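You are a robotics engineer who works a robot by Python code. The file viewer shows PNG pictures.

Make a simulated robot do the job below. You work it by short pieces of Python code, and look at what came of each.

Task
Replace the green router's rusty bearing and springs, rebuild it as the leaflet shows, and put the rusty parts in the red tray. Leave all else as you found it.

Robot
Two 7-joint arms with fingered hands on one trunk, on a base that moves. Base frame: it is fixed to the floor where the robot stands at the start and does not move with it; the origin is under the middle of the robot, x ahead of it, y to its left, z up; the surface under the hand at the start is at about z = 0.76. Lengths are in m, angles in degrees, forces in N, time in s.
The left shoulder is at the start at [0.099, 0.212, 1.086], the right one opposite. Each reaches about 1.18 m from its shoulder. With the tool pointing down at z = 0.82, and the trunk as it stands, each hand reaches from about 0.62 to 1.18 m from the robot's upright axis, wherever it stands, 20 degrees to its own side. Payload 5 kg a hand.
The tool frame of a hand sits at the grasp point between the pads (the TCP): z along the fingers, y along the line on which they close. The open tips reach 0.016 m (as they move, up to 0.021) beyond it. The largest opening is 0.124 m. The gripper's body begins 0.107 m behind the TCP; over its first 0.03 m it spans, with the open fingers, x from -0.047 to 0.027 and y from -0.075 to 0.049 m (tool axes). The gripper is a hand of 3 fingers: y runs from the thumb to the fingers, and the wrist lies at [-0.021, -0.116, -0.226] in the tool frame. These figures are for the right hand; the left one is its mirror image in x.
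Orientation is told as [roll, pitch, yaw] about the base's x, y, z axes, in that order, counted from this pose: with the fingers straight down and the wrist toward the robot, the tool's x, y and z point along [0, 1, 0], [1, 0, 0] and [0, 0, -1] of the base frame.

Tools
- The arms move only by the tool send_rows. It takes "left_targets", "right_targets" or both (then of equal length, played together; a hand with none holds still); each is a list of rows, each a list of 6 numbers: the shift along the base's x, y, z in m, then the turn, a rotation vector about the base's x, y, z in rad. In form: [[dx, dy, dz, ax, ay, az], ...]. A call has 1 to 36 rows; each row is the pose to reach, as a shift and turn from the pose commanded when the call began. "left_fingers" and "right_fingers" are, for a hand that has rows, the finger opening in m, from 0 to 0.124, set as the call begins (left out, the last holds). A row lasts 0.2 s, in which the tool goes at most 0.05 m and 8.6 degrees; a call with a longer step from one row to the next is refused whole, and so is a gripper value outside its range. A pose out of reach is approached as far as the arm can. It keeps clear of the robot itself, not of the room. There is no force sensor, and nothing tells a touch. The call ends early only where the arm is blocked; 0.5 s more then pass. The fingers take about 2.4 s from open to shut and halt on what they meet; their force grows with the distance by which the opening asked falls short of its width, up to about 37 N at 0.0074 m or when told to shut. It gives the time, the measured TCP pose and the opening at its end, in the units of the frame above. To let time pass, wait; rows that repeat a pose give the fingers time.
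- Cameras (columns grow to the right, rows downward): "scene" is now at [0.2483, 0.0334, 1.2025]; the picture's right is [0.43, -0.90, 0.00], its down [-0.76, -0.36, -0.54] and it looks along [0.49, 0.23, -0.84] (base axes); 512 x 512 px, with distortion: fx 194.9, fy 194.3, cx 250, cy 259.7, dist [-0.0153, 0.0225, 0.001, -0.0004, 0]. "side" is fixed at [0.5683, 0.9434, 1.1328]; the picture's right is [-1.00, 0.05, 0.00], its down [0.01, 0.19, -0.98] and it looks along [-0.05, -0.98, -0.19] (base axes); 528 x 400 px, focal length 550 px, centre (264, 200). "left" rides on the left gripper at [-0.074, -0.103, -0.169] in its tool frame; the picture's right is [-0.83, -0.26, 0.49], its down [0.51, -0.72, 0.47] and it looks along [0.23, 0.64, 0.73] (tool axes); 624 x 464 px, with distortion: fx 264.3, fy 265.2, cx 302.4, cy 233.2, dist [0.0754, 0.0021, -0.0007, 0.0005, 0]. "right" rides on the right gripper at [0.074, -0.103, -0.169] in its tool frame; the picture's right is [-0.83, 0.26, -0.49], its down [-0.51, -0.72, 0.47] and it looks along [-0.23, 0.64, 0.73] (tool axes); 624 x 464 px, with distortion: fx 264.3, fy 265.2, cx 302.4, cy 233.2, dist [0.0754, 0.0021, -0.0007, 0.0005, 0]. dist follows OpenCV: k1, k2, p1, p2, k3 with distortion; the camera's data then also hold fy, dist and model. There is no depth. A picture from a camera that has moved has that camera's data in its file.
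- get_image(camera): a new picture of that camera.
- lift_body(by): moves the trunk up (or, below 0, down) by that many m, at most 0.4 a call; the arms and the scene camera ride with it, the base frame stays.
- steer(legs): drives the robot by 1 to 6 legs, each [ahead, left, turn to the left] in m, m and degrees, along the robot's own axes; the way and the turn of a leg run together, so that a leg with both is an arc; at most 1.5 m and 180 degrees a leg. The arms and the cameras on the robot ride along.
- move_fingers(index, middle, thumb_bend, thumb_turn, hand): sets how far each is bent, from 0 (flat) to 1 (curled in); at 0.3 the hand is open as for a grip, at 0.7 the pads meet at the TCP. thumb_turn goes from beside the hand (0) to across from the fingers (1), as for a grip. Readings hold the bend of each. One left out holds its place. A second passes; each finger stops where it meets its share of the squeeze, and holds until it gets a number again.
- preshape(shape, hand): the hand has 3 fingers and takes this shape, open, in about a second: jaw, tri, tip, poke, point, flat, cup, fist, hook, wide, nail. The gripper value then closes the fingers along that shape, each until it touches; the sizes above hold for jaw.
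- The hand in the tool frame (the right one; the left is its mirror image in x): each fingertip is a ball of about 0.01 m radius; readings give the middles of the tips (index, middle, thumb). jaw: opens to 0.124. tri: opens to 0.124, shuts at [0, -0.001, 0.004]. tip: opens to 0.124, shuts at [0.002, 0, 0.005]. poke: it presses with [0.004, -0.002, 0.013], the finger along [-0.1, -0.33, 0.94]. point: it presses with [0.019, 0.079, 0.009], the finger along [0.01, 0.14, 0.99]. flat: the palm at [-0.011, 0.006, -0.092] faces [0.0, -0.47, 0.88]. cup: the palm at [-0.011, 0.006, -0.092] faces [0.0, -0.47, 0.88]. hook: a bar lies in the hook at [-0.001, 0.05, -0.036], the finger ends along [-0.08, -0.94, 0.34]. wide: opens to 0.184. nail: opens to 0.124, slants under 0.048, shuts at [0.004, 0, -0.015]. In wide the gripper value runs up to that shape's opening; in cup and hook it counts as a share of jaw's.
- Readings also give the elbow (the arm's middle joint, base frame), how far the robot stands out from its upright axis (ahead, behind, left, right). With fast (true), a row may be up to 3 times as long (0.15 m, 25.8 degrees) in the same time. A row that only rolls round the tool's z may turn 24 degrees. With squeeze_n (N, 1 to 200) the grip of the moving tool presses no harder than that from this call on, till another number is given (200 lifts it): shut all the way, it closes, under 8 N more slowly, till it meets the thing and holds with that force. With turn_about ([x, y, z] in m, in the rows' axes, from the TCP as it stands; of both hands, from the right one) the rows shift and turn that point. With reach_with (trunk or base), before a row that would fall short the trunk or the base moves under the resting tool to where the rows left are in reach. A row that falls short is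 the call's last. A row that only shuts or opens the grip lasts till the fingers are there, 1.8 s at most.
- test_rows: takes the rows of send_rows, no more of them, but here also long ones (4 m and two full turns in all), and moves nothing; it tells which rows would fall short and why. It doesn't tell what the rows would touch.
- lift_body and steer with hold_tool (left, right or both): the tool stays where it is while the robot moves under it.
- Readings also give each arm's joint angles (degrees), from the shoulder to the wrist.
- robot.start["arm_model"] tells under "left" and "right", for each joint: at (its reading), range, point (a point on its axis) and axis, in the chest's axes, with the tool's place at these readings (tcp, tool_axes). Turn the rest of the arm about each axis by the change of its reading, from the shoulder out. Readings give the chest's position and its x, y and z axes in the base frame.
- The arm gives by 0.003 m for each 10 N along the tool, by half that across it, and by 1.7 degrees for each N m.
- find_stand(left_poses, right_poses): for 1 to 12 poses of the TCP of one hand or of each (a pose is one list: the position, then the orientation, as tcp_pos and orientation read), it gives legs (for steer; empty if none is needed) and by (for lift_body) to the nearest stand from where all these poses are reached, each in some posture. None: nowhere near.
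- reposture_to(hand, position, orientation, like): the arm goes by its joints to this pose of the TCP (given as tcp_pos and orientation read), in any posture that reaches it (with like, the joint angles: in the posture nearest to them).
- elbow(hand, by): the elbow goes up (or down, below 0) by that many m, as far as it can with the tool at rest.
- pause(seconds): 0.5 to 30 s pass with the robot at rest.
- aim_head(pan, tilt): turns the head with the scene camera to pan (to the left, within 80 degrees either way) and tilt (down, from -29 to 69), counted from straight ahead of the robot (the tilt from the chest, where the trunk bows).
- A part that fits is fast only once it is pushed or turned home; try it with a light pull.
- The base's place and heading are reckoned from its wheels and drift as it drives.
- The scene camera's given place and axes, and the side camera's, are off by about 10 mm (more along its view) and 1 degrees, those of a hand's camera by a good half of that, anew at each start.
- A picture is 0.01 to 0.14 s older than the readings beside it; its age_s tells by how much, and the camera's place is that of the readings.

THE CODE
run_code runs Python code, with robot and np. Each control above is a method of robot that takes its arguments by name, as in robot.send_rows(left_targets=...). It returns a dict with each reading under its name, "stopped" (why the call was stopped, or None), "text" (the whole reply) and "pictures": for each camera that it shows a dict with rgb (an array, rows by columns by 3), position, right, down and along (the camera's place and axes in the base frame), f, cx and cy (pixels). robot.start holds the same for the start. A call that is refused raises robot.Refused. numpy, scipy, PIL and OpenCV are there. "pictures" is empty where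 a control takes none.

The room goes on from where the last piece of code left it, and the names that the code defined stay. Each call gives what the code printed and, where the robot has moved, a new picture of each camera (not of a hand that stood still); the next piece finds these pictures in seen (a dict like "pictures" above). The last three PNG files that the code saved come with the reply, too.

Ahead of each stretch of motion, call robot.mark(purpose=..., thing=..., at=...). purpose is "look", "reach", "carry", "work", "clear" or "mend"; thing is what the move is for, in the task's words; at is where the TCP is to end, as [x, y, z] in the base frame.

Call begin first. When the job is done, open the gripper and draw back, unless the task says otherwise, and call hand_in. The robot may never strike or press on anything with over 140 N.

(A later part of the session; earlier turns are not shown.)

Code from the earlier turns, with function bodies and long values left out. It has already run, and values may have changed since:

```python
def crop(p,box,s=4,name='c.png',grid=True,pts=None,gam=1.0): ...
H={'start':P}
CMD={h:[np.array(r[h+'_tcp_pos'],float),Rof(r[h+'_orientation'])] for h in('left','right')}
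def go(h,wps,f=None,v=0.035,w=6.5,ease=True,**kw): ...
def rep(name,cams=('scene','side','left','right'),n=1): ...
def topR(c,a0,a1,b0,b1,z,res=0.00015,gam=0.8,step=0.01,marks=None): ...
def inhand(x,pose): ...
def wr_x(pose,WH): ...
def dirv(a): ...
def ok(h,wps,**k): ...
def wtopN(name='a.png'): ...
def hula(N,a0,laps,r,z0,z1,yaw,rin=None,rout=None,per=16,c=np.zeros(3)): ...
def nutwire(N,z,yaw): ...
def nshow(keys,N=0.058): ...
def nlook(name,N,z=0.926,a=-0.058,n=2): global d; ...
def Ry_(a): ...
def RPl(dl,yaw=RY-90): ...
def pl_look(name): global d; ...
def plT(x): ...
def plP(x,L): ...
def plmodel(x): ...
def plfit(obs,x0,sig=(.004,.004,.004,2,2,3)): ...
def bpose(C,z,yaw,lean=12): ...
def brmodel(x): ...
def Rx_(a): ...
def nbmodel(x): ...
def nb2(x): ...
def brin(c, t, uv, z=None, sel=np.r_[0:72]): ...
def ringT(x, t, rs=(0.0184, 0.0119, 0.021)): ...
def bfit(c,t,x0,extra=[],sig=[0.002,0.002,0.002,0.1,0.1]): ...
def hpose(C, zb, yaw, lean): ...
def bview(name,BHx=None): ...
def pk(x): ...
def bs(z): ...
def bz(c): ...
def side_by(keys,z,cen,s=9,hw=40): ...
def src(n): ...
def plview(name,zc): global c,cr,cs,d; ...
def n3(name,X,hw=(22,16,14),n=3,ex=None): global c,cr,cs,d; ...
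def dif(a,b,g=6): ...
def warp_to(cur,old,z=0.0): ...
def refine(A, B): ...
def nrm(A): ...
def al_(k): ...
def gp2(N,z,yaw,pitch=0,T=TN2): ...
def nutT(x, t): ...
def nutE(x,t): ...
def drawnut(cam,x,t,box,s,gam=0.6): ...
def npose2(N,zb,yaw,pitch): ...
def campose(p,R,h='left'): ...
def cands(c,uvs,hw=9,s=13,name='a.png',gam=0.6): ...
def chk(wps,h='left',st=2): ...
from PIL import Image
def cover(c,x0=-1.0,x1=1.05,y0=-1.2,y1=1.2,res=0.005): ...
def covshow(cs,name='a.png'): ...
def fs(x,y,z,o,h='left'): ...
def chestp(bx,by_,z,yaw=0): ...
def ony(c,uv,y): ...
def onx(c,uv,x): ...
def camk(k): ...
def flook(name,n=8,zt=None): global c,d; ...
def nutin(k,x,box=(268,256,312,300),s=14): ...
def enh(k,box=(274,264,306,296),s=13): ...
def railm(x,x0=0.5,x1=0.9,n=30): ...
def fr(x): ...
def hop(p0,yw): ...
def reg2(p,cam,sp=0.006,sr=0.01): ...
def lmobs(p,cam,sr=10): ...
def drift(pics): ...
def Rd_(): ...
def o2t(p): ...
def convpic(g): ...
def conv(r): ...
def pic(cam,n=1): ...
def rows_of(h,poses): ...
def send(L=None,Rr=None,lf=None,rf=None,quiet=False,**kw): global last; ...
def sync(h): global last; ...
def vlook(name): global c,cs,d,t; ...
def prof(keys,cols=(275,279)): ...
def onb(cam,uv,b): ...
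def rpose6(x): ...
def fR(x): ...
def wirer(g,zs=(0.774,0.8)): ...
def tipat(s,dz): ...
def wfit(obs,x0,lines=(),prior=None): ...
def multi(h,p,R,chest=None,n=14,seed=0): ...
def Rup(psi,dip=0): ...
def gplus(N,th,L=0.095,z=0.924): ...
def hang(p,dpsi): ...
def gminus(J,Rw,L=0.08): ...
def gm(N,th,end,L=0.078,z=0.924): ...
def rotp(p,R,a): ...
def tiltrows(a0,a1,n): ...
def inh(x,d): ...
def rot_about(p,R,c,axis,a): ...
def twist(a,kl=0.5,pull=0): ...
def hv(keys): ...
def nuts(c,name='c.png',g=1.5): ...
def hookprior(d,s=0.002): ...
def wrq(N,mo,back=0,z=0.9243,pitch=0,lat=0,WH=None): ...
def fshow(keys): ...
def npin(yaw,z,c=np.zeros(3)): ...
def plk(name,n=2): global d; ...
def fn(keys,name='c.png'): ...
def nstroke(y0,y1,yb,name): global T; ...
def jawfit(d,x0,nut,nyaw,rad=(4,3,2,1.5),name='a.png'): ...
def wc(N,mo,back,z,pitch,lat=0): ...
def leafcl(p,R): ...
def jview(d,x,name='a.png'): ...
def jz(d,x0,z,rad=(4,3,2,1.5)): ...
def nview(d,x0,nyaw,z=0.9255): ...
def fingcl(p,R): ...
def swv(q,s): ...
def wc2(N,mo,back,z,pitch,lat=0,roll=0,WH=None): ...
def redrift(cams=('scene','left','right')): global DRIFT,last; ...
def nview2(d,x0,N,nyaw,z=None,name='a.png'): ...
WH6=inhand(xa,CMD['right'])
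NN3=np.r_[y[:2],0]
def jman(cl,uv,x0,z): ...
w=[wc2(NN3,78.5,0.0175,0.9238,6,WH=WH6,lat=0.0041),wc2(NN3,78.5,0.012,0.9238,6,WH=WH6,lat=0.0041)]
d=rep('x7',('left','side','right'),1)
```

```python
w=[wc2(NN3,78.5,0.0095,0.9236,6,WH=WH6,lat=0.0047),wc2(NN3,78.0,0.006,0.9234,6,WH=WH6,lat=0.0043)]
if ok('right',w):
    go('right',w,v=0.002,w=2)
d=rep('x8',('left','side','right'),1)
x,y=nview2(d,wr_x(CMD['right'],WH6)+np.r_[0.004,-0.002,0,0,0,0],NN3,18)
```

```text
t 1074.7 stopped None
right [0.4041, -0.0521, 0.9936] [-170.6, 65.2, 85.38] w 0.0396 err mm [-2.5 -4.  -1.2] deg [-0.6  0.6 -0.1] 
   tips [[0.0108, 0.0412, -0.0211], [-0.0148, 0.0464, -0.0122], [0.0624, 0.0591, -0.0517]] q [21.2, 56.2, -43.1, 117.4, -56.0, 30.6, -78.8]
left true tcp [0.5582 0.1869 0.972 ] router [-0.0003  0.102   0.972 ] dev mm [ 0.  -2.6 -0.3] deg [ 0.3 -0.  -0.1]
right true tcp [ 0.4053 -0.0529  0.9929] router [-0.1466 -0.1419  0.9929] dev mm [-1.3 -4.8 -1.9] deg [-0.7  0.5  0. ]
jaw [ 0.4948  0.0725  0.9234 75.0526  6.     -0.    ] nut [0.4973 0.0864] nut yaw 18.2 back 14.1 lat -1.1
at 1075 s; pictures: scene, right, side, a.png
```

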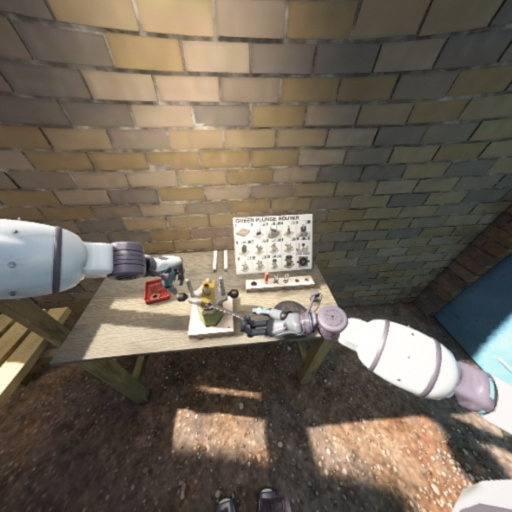

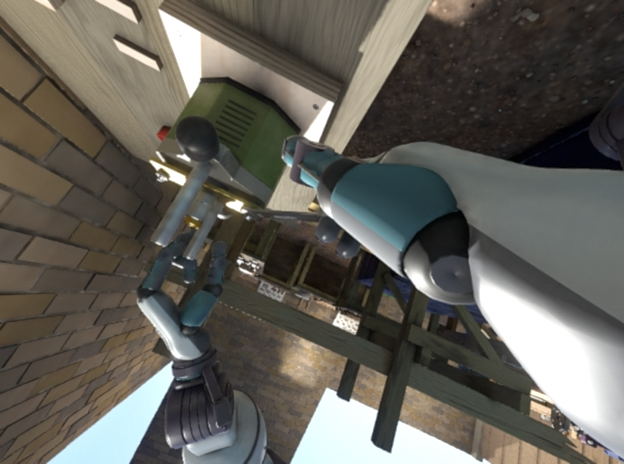

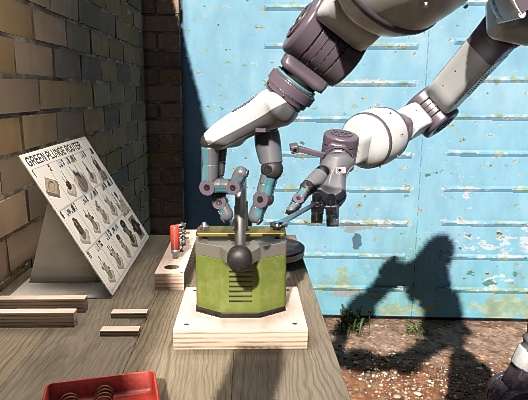

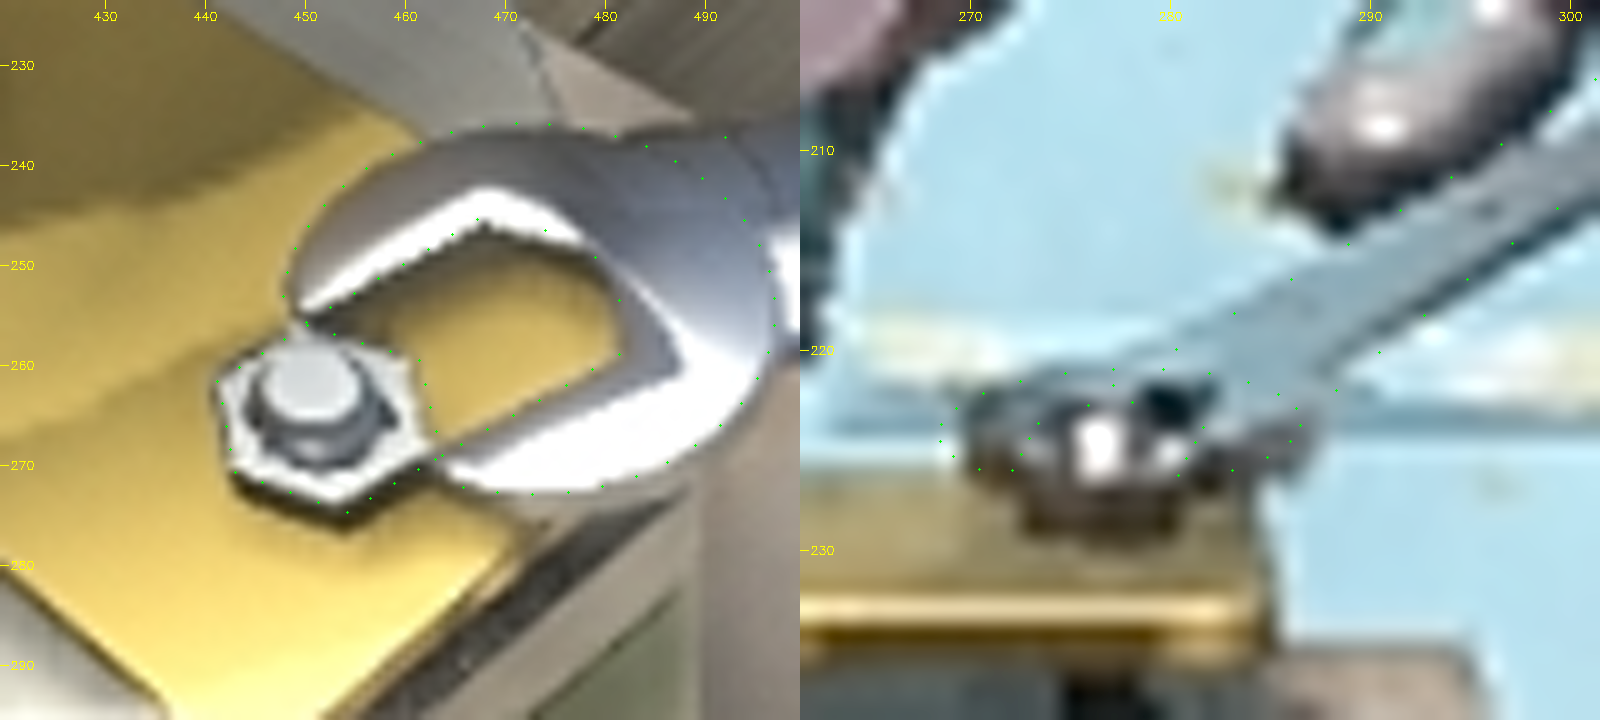

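```python
w=[wc2(NN3,79,0.0128,0.9236,6,WH=WH6,lat=0.004),wc2(NN3,80,0.0128,0.9236,6,WH=WH6,lat=0.002),wc2(NN3,80,0.007,0.9234,6,WH=WH6,lat=0.0015)]
if ok('right',w):
    go('right',w,v=0.002,w=2)
d=rep('x9',('left','side','right'),1)
x,y=nview2(d,wr_x(CMD['right'],WH6)+np.r_[0.0015,-0.002,0,0,0,0],NN3,18)
```

```text
t 1077.5 stopped None
right [0.4144, -0.0534, 0.9948] [-171.3, 64.9, 86.68] w 0.04 err mm [ 0.5 -0.8  0. ] deg [-0.4  0.3 -0.1] 
   tips [[0.0111, 0.0418, -0.0192], [-0.0148, 0.0464, -0.0122], [0.0624, 0.0591, -0.0517]] q [22.3, 55.1, -42.3, 115.4, -54.7, 34.2, -80.1]
left true tcp [0.5584 0.188  0.972 ] router [-0.0001  0.103   0.972 ] dev mm [ 0.3 -1.5 -0.3] deg [ 0.3  0.  -0.1]
right true tcp [ 0.4151 -0.0536  0.9941] router [-0.1368 -0.1423  0.9941] dev mm [ 1.2 -1.  -0.7] deg [-0.2  0.2 -0.1]
jaw [ 0.4949  0.0756  0.9234 81.3195  6.     -0.    ] nut [0.497  0.0866] nut yaw 14.5 back 11.1 lat 0.4
at 1078 s; pictures: scene, right, side, a.png
```

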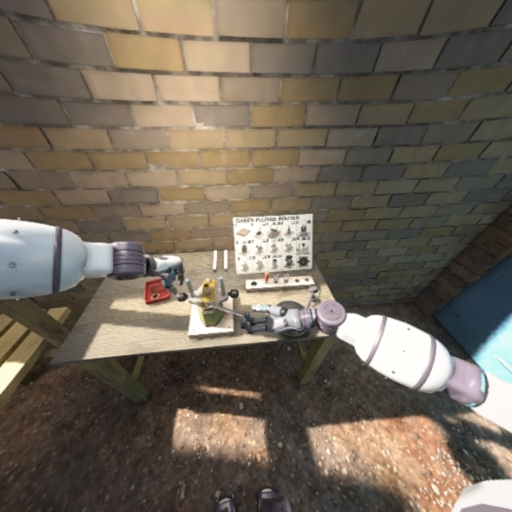

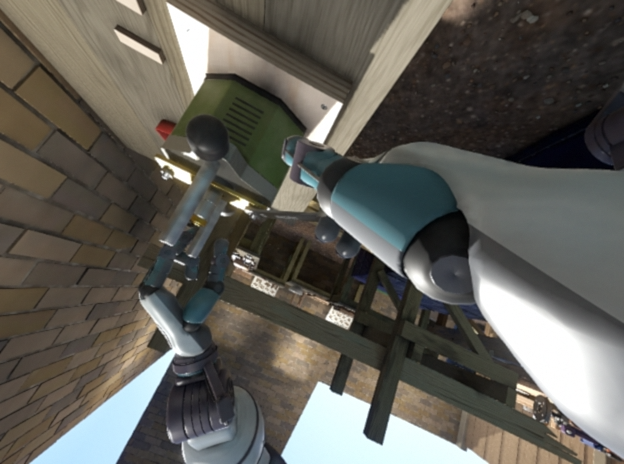

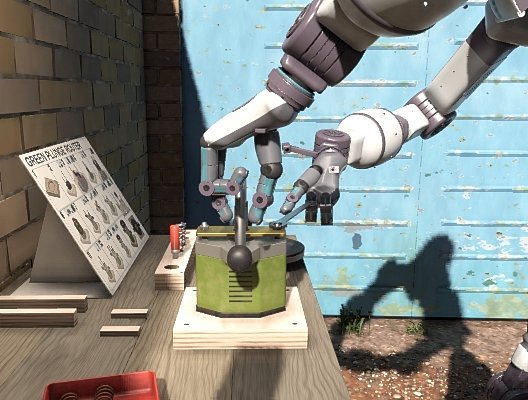

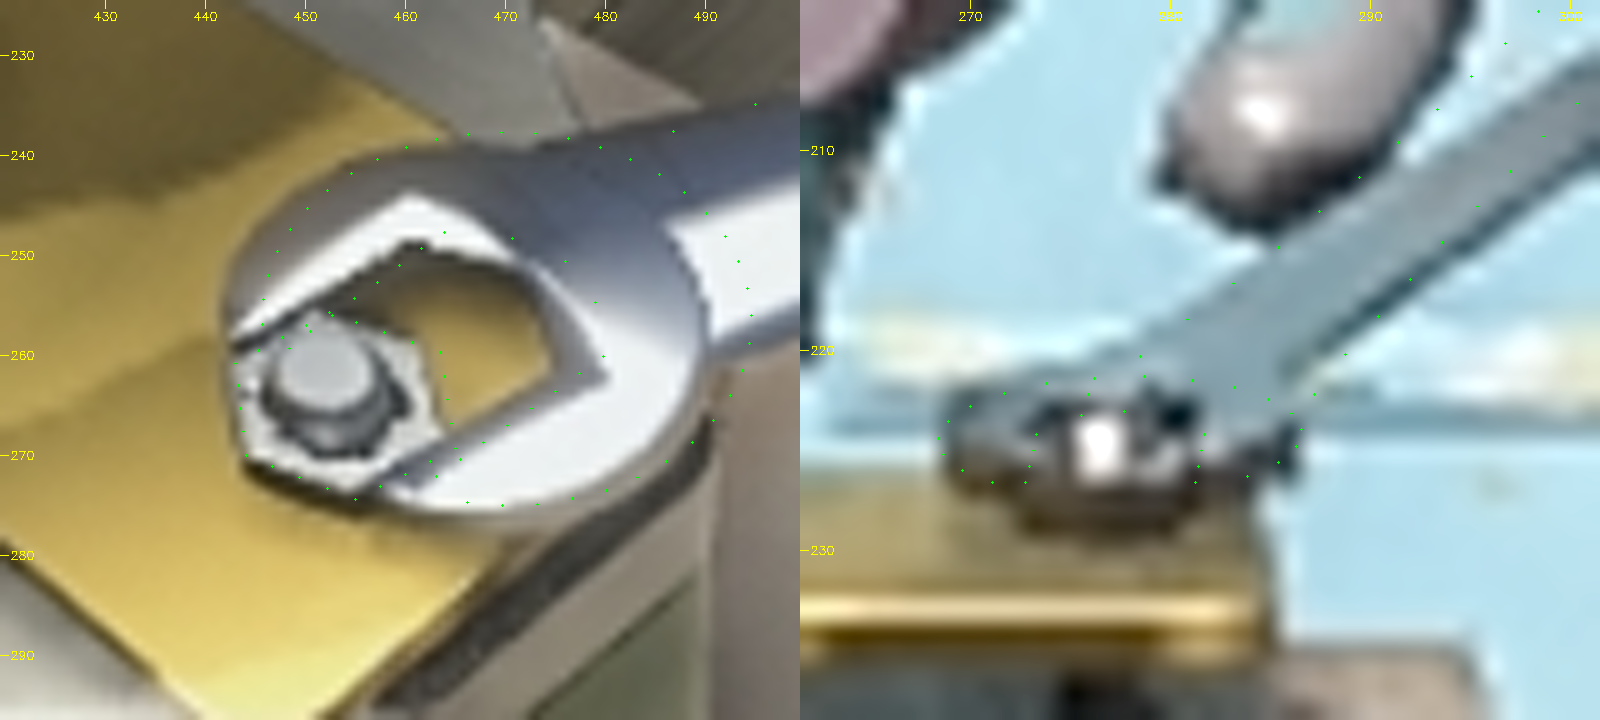

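```python
NN4=NN3+dirv(169)*0.0022
w=[wc2(NN4,78.5,0.003,0.9222,6,WH=WH6),wc2(NN4,77,0.0,0.9212,5.5,WH=WH6),wc2(NN4,72,-0.0003,0.9210,5,WH=WH6)]
robot.mark(purpose='work',thing='near M8 nut (tighten with the wrench)',at=wc2(NN4,10,0,0.921,5,WH=WH6)[0].tolist())
if ok('right',w):
    go('right',w,v=0.004,w=1.5)
d=rep('x10',('left','side','right'),1)
x,y=nview2(d,np.r_[y[:2],0.9245,73,5,0],y,16)
```

```text
t 1079.9 stopped None
right [0.3952, -0.039, 0.9889] [-172.5, 64.7, 77.88] w 0.0399 err mm [-1.  -5.1 -0.8] deg [-1.   0.4  0.2] 
   tips [[0.0116, 0.0404, -0.0201], [-0.0148, 0.0464, -0.0122], [0.0624, 0.0591, -0.0517]] q [19.0, 56.0, -45.1, 120.7, -60.2, 20.9, -76.7]
left true tcp [0.558  0.187  0.9721] router [-0.0004  0.1021  0.9721] dev mm [-0.2 -2.5 -0.2] deg [ 0.3 -0.  -0. ]
right true tcp [ 0.3961 -0.0396  0.9874] router [-0.1561 -0.1289  0.9874] dev mm [-0.1 -5.7 -2.3] deg [-0.9  0.2  0.3]
jaw [ 0.4954  0.0793  0.9245 72.3009  5.      0.    ] nut [0.498  0.0867] nut yaw 11.9 back 7.8 lat 0.3
at 1080 s; pictures: scene, right, side, a.png
```

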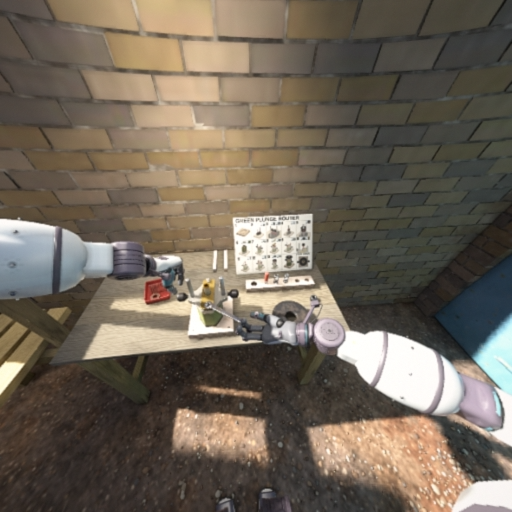

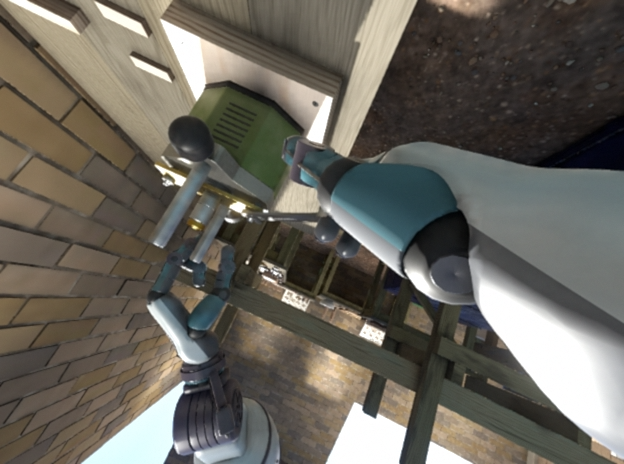

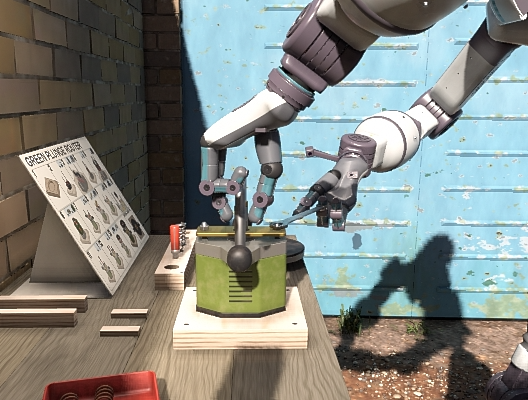

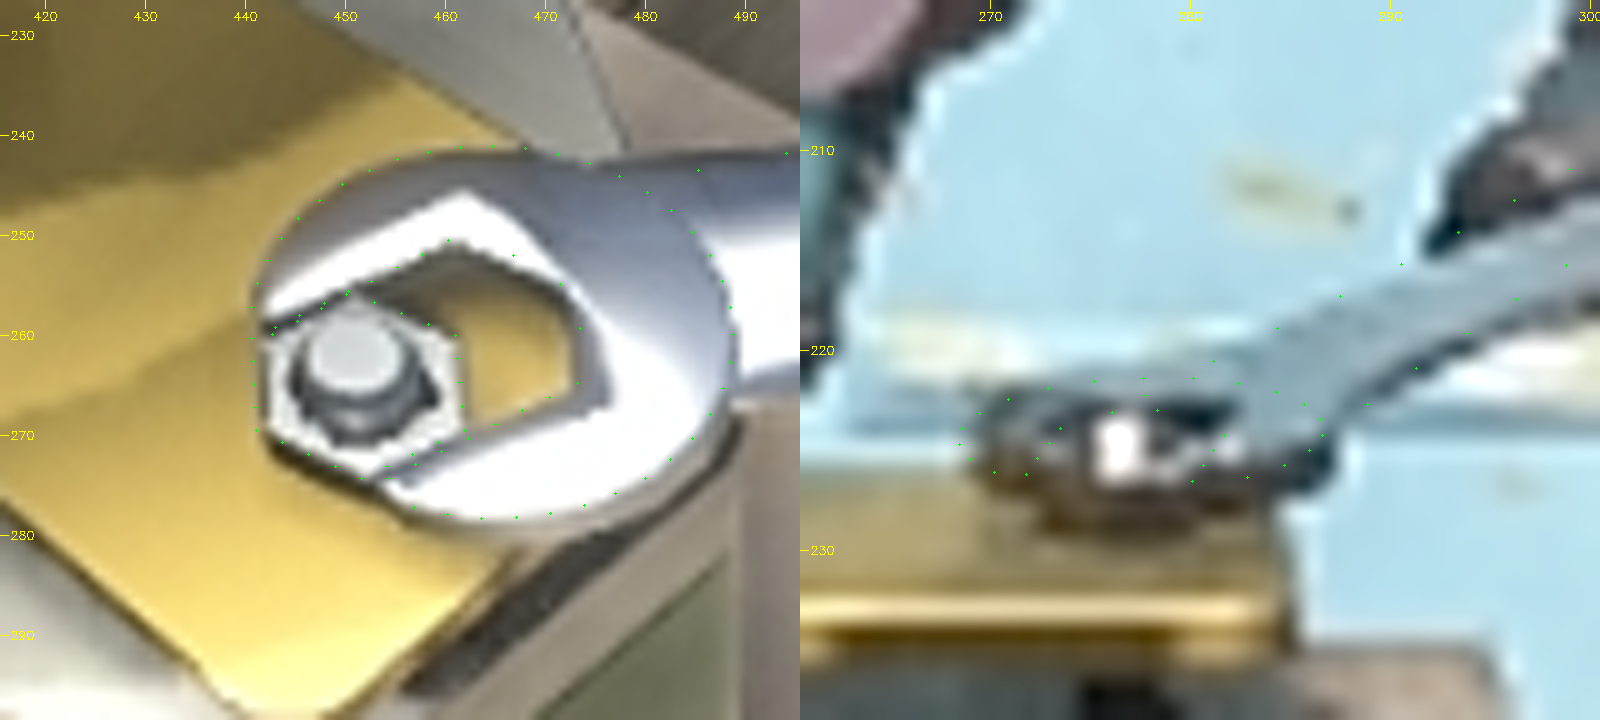

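```python
w=[wc2(NN4,74,0.004,0.9212,5,WH=WH6),wc2(NN4,76,0.003,0.9214,5,WH=WH6),wc2(NN4,76.5,0.0,0.9214,5,WH=WH6)]
if ok('right',w):
    go('right',w,v=0.003,w=1.0)
d=rep('x11',('left','side','right'),1)
x,y=nview2(d,np.r_[y[:2]-dirv(75)[:2]*0.002,0.9245,74,5,0],y,14)
```

```text
t 1081.8 stopped None
right [0.4062, -0.0421, 0.9909] [-173.2, 63.6, 81.68] w 0.0401 err mm [ 0.3 -0.6  0.8] deg [-0.  -0.2  0.1] 
   tips [[0.0126, 0.0425, -0.0197], [-0.0148, 0.0464, -0.0122], [0.0624, 0.0591, -0.0517]] q [19.4, 54.0, -42.1, 117.1, -56.3, 29.2, -80.8]
left true tcp [0.5584 0.188  0.9715] router [-0.0001  0.103   0.9715] dev mm [ 0.2 -1.6 -0.7] deg [ 0.2 -0.  -0.1]
right true tcp [ 0.4058 -0.0419  0.9893] router [-0.1464 -0.1309  0.9893] dev mm [-0.1 -0.4 -0.8] deg [-0.  -0.2  0.1]
jaw [ 0.4973  0.0859  0.9245 75.7333  5.      0.    ] nut [0.4979 0.0865] nut yaw 11.4 back 0.7 lat 0.4
at 1082 s; pictures: scene, right, side, a.png
```

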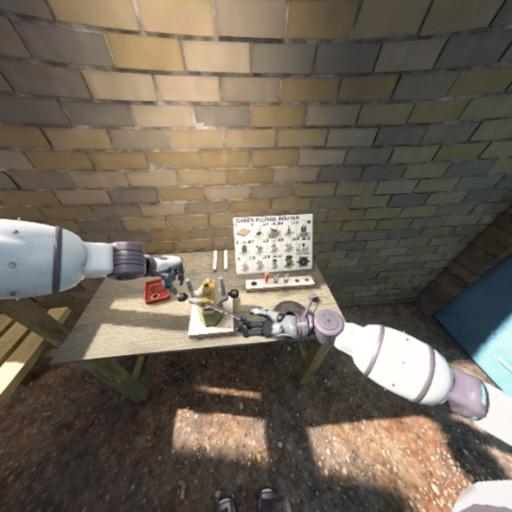

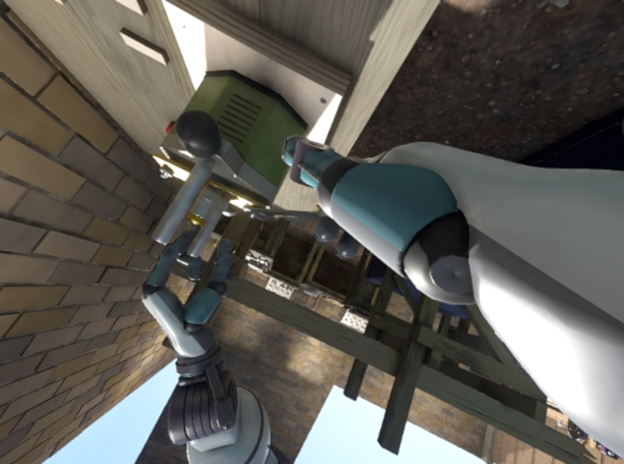

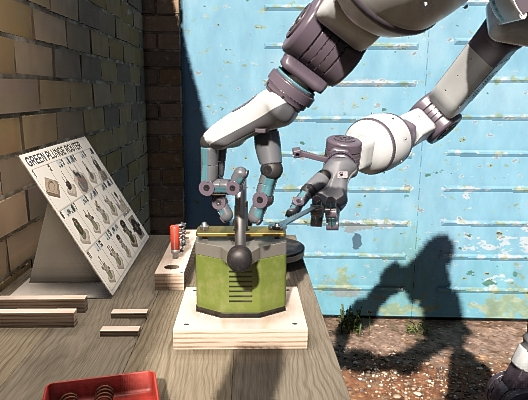

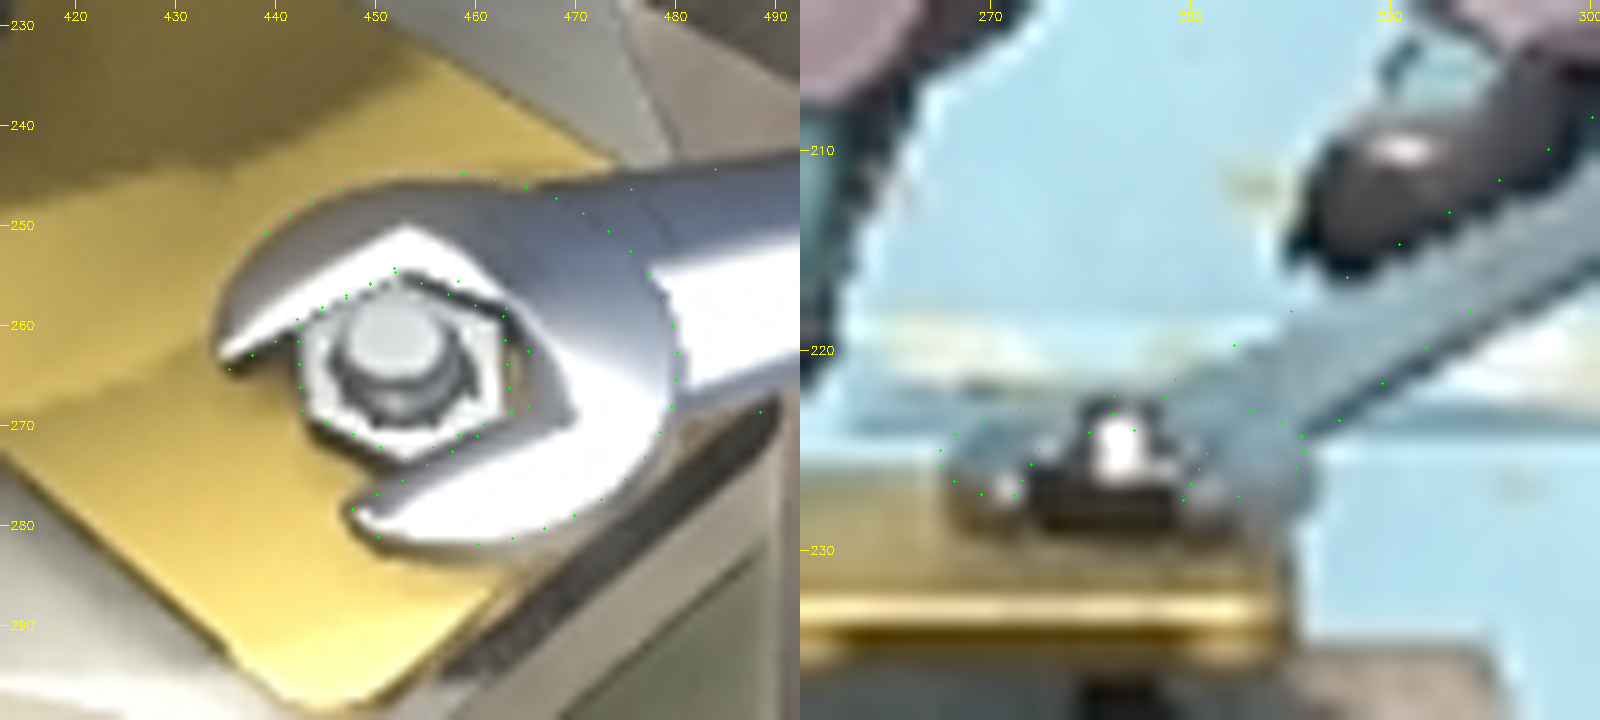

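```python
NN5=np.r_[y[:2],0];WH7=inhand(np.r_[x[:2],0.9245,75.7,5,0],CMD['right'])
def nq(m,s=0,back=0.0005,z=0.9232,p=4.5): return swv(wc2(NN5,m,back,z,p,WH=WH7),s)
w=[nq(m,(75-m)*0.3) for m in (71,66,60,54,48)]
if ok('right',w):
    go('right',w,v=0.009,w=2.5)
d=rep('x12',('left','side','right'),1)
x,y=nview2(d,np.r_[y[:2],0.9245,48,4.5,0],y,-7)
```

```text
t 1084.4 stopped None
right [0.3584, 0.009, 0.985] [-177.0, 64.3, 58.08] w 0.0399 err mm [ 2.7 -6.  -2.3] deg [-1.1 -0.2 -0.4] 
   tips [[0.0116, 0.0411, -0.0201], [-0.0148, 0.0464, -0.0122], [0.0624, 0.0591, -0.0517]] q [41.9, 57.7, -85.0, 129.7, -56.1, -21.6, -81.4]
left true tcp [0.5587 0.1867 0.9717] router [0.0003 0.1017 0.9717] dev mm [ 0.6 -2.8 -0.5] deg [ 0.4  0.1 -0.1]
right true tcp [0.3579 0.0086 0.9842] router [-0.1957 -0.0817  0.9842] dev mm [ 2.2 -6.4 -3.1] deg [-1.  -0.4 -0.4]
jaw [ 0.4981  0.0844  0.9245 50.3663  4.5     0.    ] nut [0.4973 0.0868] nut yaw 2.2 back 1.3 lat -2.1
at 1084 s; pictures: scene, right, side, a.png
```

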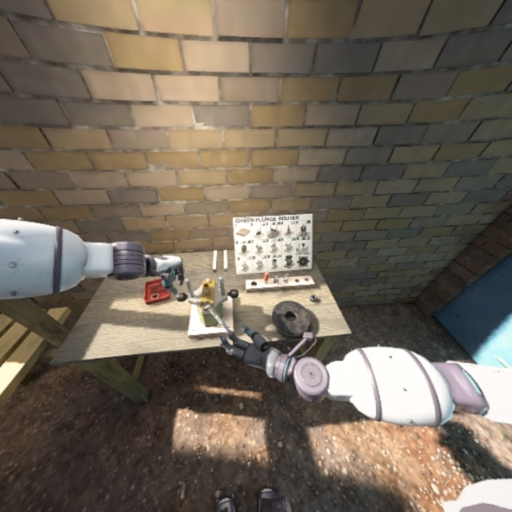

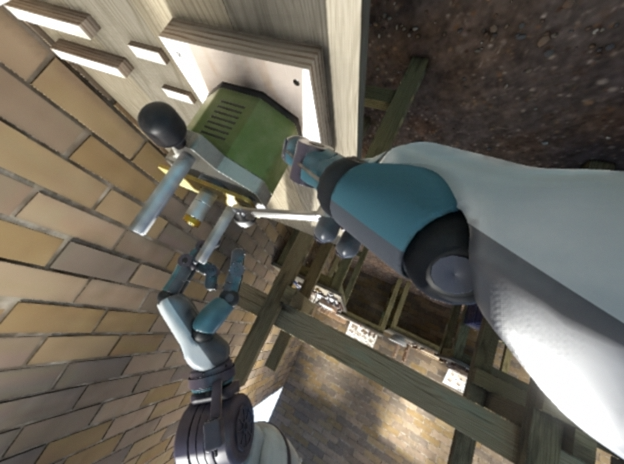

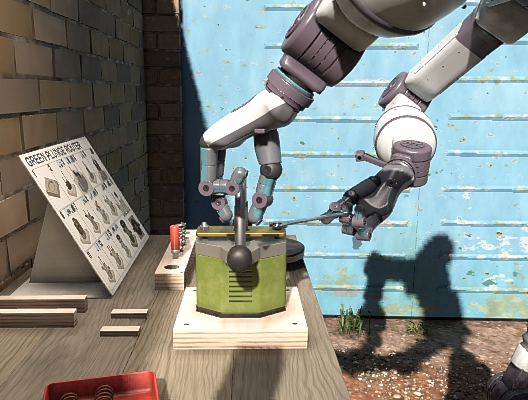

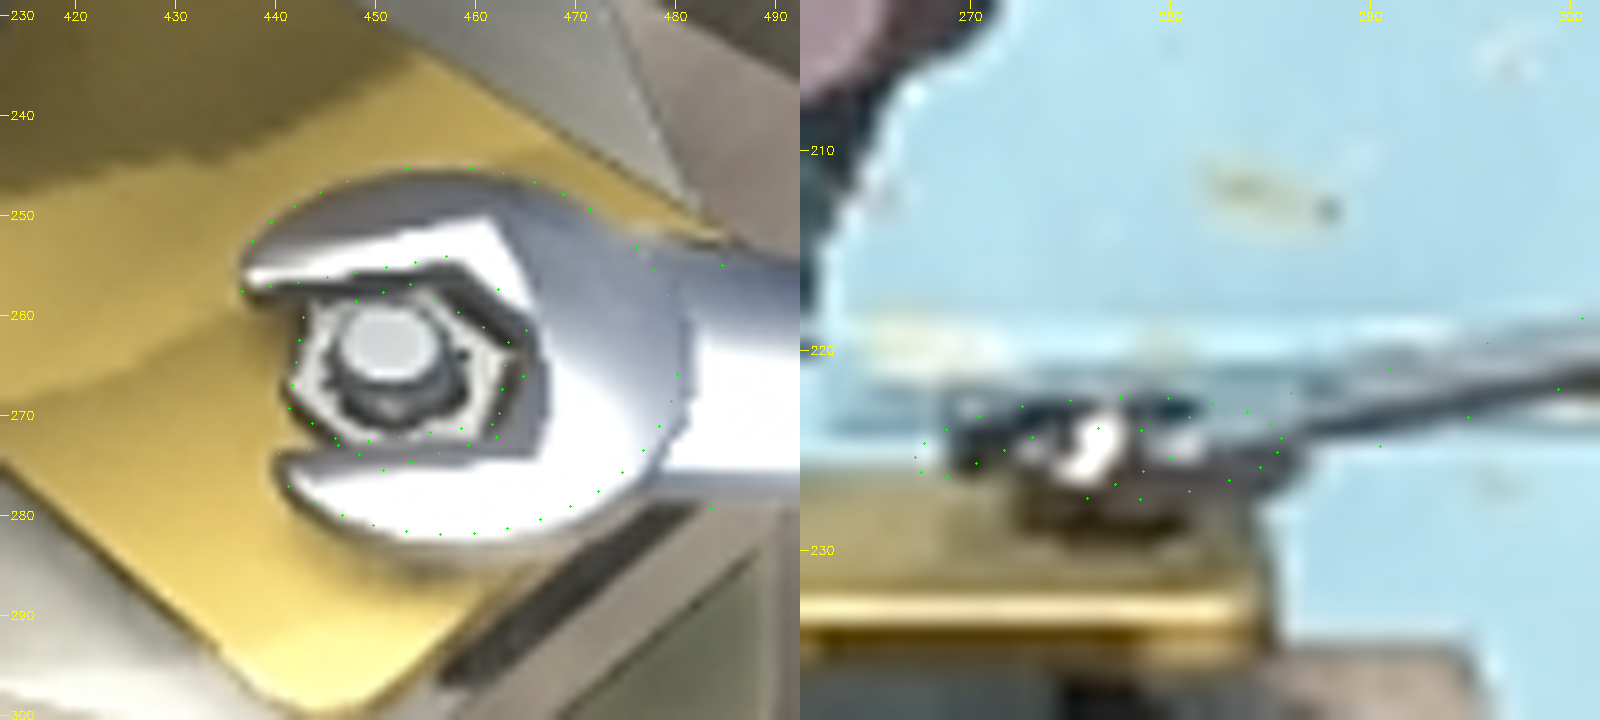

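```python
cl=d['leftc']
T=[topR(H[k]['leftc'],-0.058-0.018,-0.058+0.018,-0.018,0.018,0.9275,res=0.00007,gam=1.0,step=0.005) for k in ('x2','x11','x12')]
Image.fromarray(np.hstack(T)).save('a.png')
Image.fromarray(np.hstack([crop(H[k]['side'],(185,165,305,325),5,None) for k in ('x11','x12')])).save('b.png')
```

```text
at 1084 s; pictures: a.png, b.png
```

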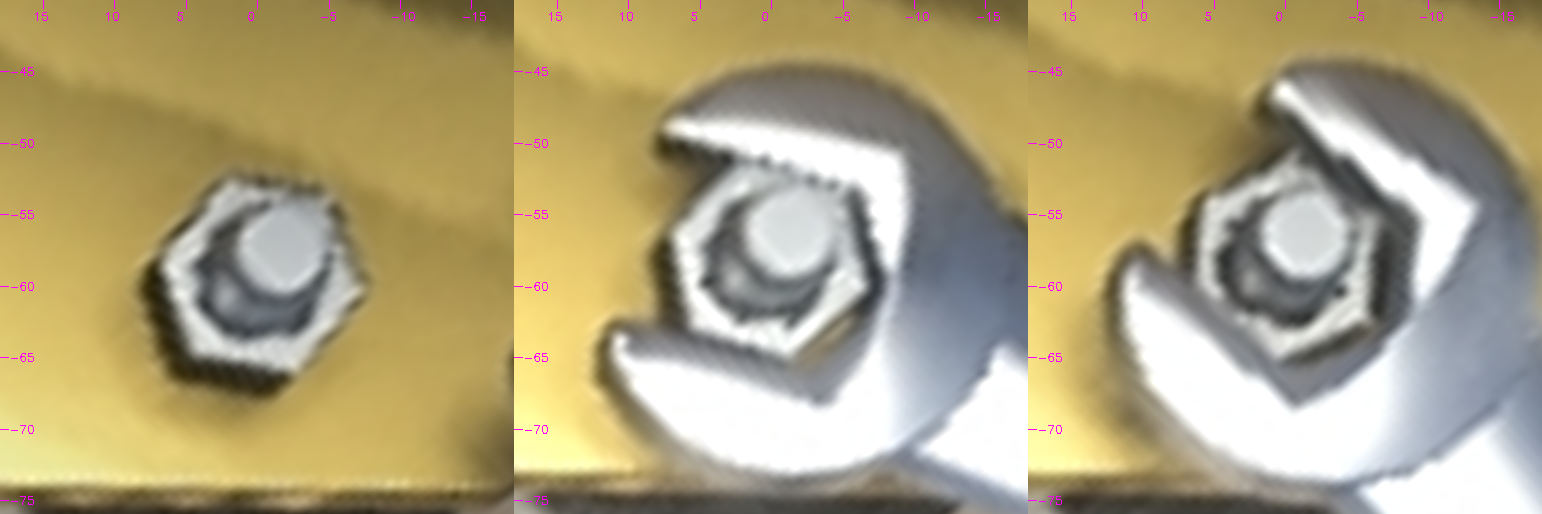

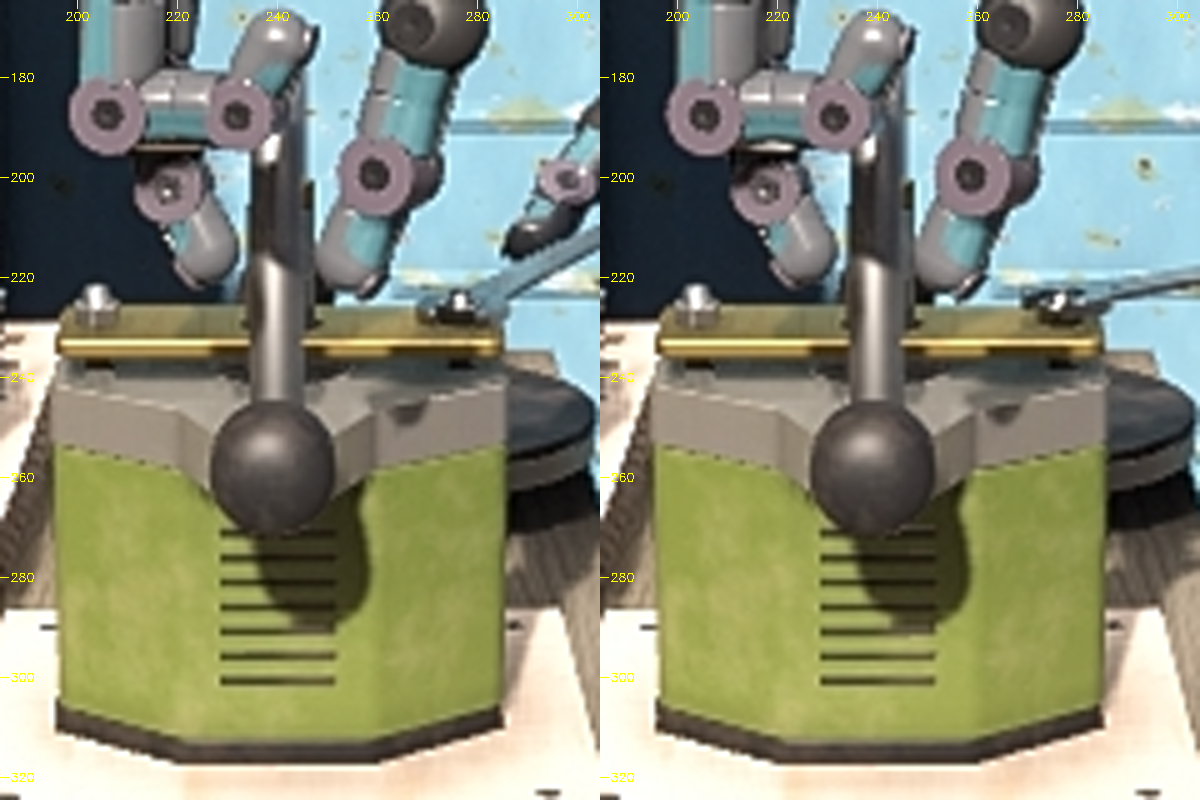

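```python
w=[nq(53,8,z=0.922,p=5),nq(55,8,z=0.919,p=6,back=0.0)]
if ok('right',w):
    go('right',w,v=0.005,w=1.5)
d=rep('x13',('left','side','right'),1)
x,y=nview2(d,np.r_[y[:2],0.9245,54,6,0],y,-7)
```

```text
t 1086.2 stopped None
right [0.3672, -0.0019, 0.9864] [-172.8, 64.7, 69.08] w 0.0404 err mm [ 0.1 -1.6 -0.8] deg [ 0.2  0.3 -0.1] 
   tips [[0.0126, 0.0419, -0.0201], [-0.0148, 0.0464, -0.0122], [0.0624, 0.0591, -0.0517]] q [38.7, 59.9, -76.9, 127.2, -64.3, -7.5, -70.4]
left true tcp [0.5575 0.1876 0.9713] router [-0.0009  0.1026  0.9713] dev mm [-0.6 -2.  -0.9] deg [ 0.2 -0.1  0. ]
right true tcp [ 0.3667 -0.0022  0.9865] router [-0.1866 -0.0922  0.9865] dev mm [-0.5 -1.8 -0.7] deg [ 0.3  0.2 -0.1]
jaw [ 0.4976  0.0847  0.9245 51.539   6.      0.    ] nut [0.4964 0.087 ] nut yaw -8.7 back 1.1 lat -2.4
at 1086 s; pictures: scene, right, side, a.png
```

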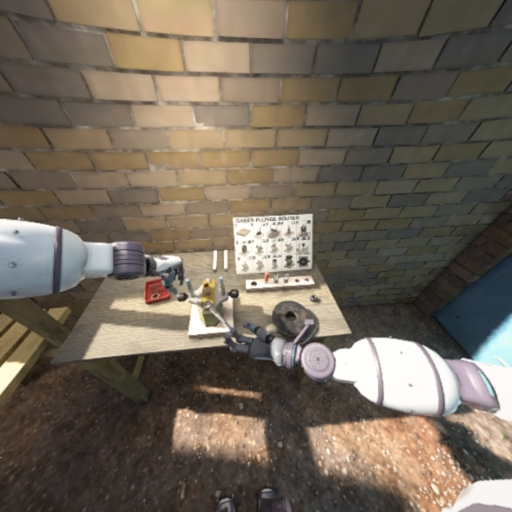

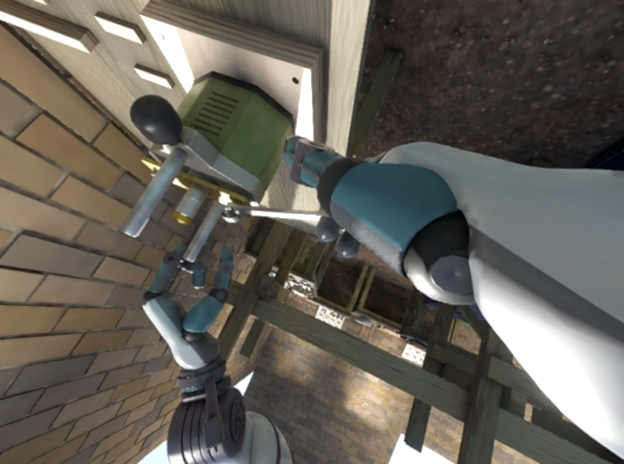

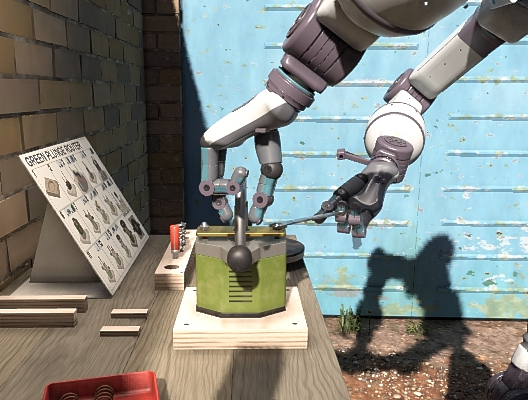

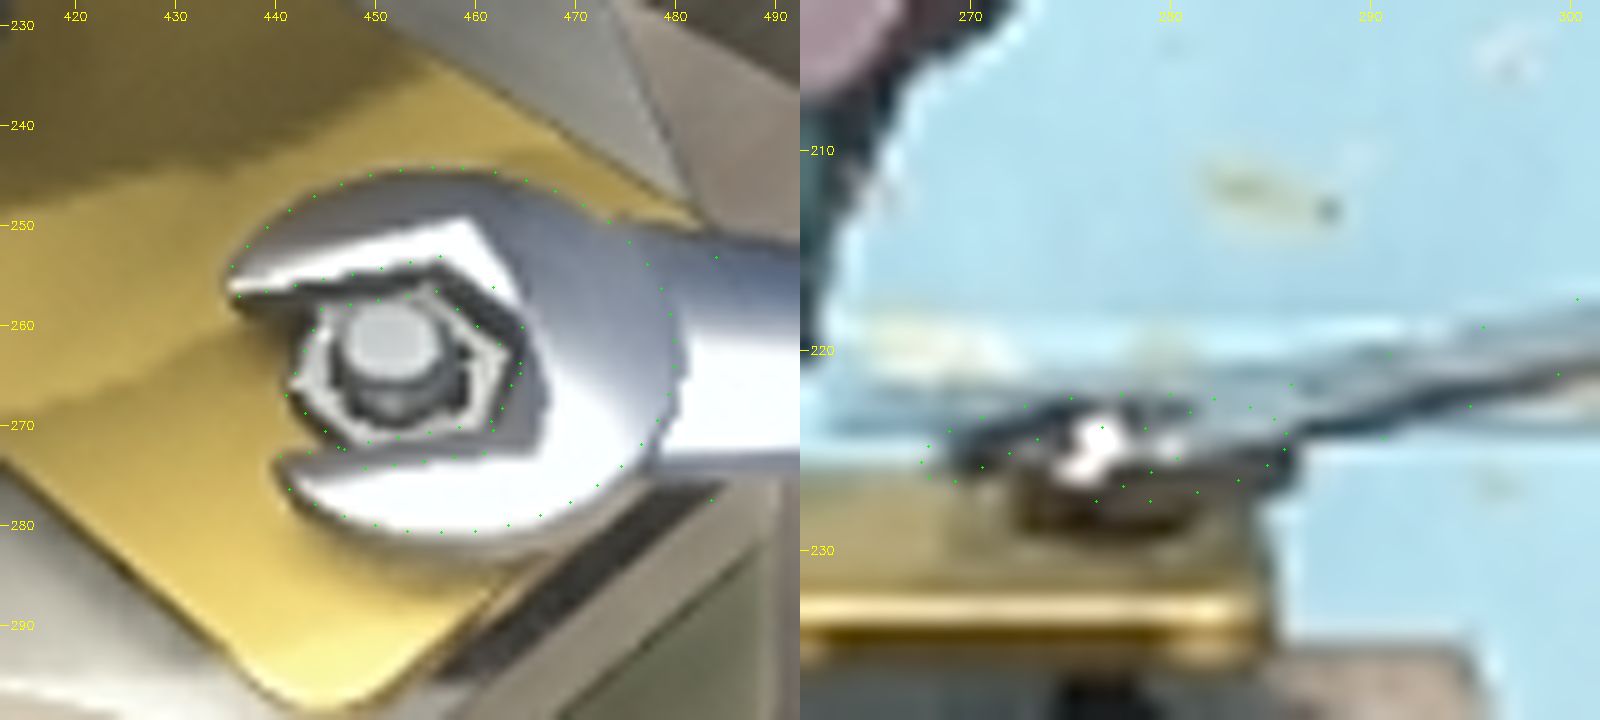

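```python
w=[nq(57.5,8,z=0.917,p=6,back=0.0005),nq(57.5,8,z=0.914,p=6.5,back=0.0005)]
robot.mark(purpose='mend',thing='near M8 nut (seat the wrench jaw)',at=w[-1][0].tolist())
if ok('right',w):
    go('right',w,v=0.004,w=1.5)
d=rep('x14',('left','side','right'),1)
x,y=nview2(d,np.r_[y[:2],0.9245,54,4,0],y,-7)
```

```text
t 1087.8 stopped None
right [0.3722, -0.0069, 0.9831] [-173.3, 65.3, 71.38] w 0.0404 err mm [ 1.  -0.9 -0.4] deg [-0.1 -0.1  0.1] 
   tips [[0.0107, 0.042, -0.0206], [-0.0148, 0.0464, -0.0122], [0.0624, 0.0591, -0.0517]] q [32.0, 59.3, -67.4, 125.6, -68.8, 0.6, -67.3]
left true tcp [0.5578 0.1876 0.9711] router [-0.0007  0.1027  0.9711] dev mm [-0.4 -1.9 -1.1] deg [ 0.2 -0.1  0. ]
right true tcp [ 0.3719 -0.0062  0.9824] router [-0.1813 -0.0962  0.9824] dev mm [ 0.7 -0.3 -1.1] deg [-0.1 -0.3  0.1]
jaw [ 0.4968  0.0855  0.9245 56.5676  4.      0.    ] nut [0.4973 0.0861] nut yaw -8.9 back 0.8 lat 0.1
at 1088 s; pictures: scene, right, side, a.png
```

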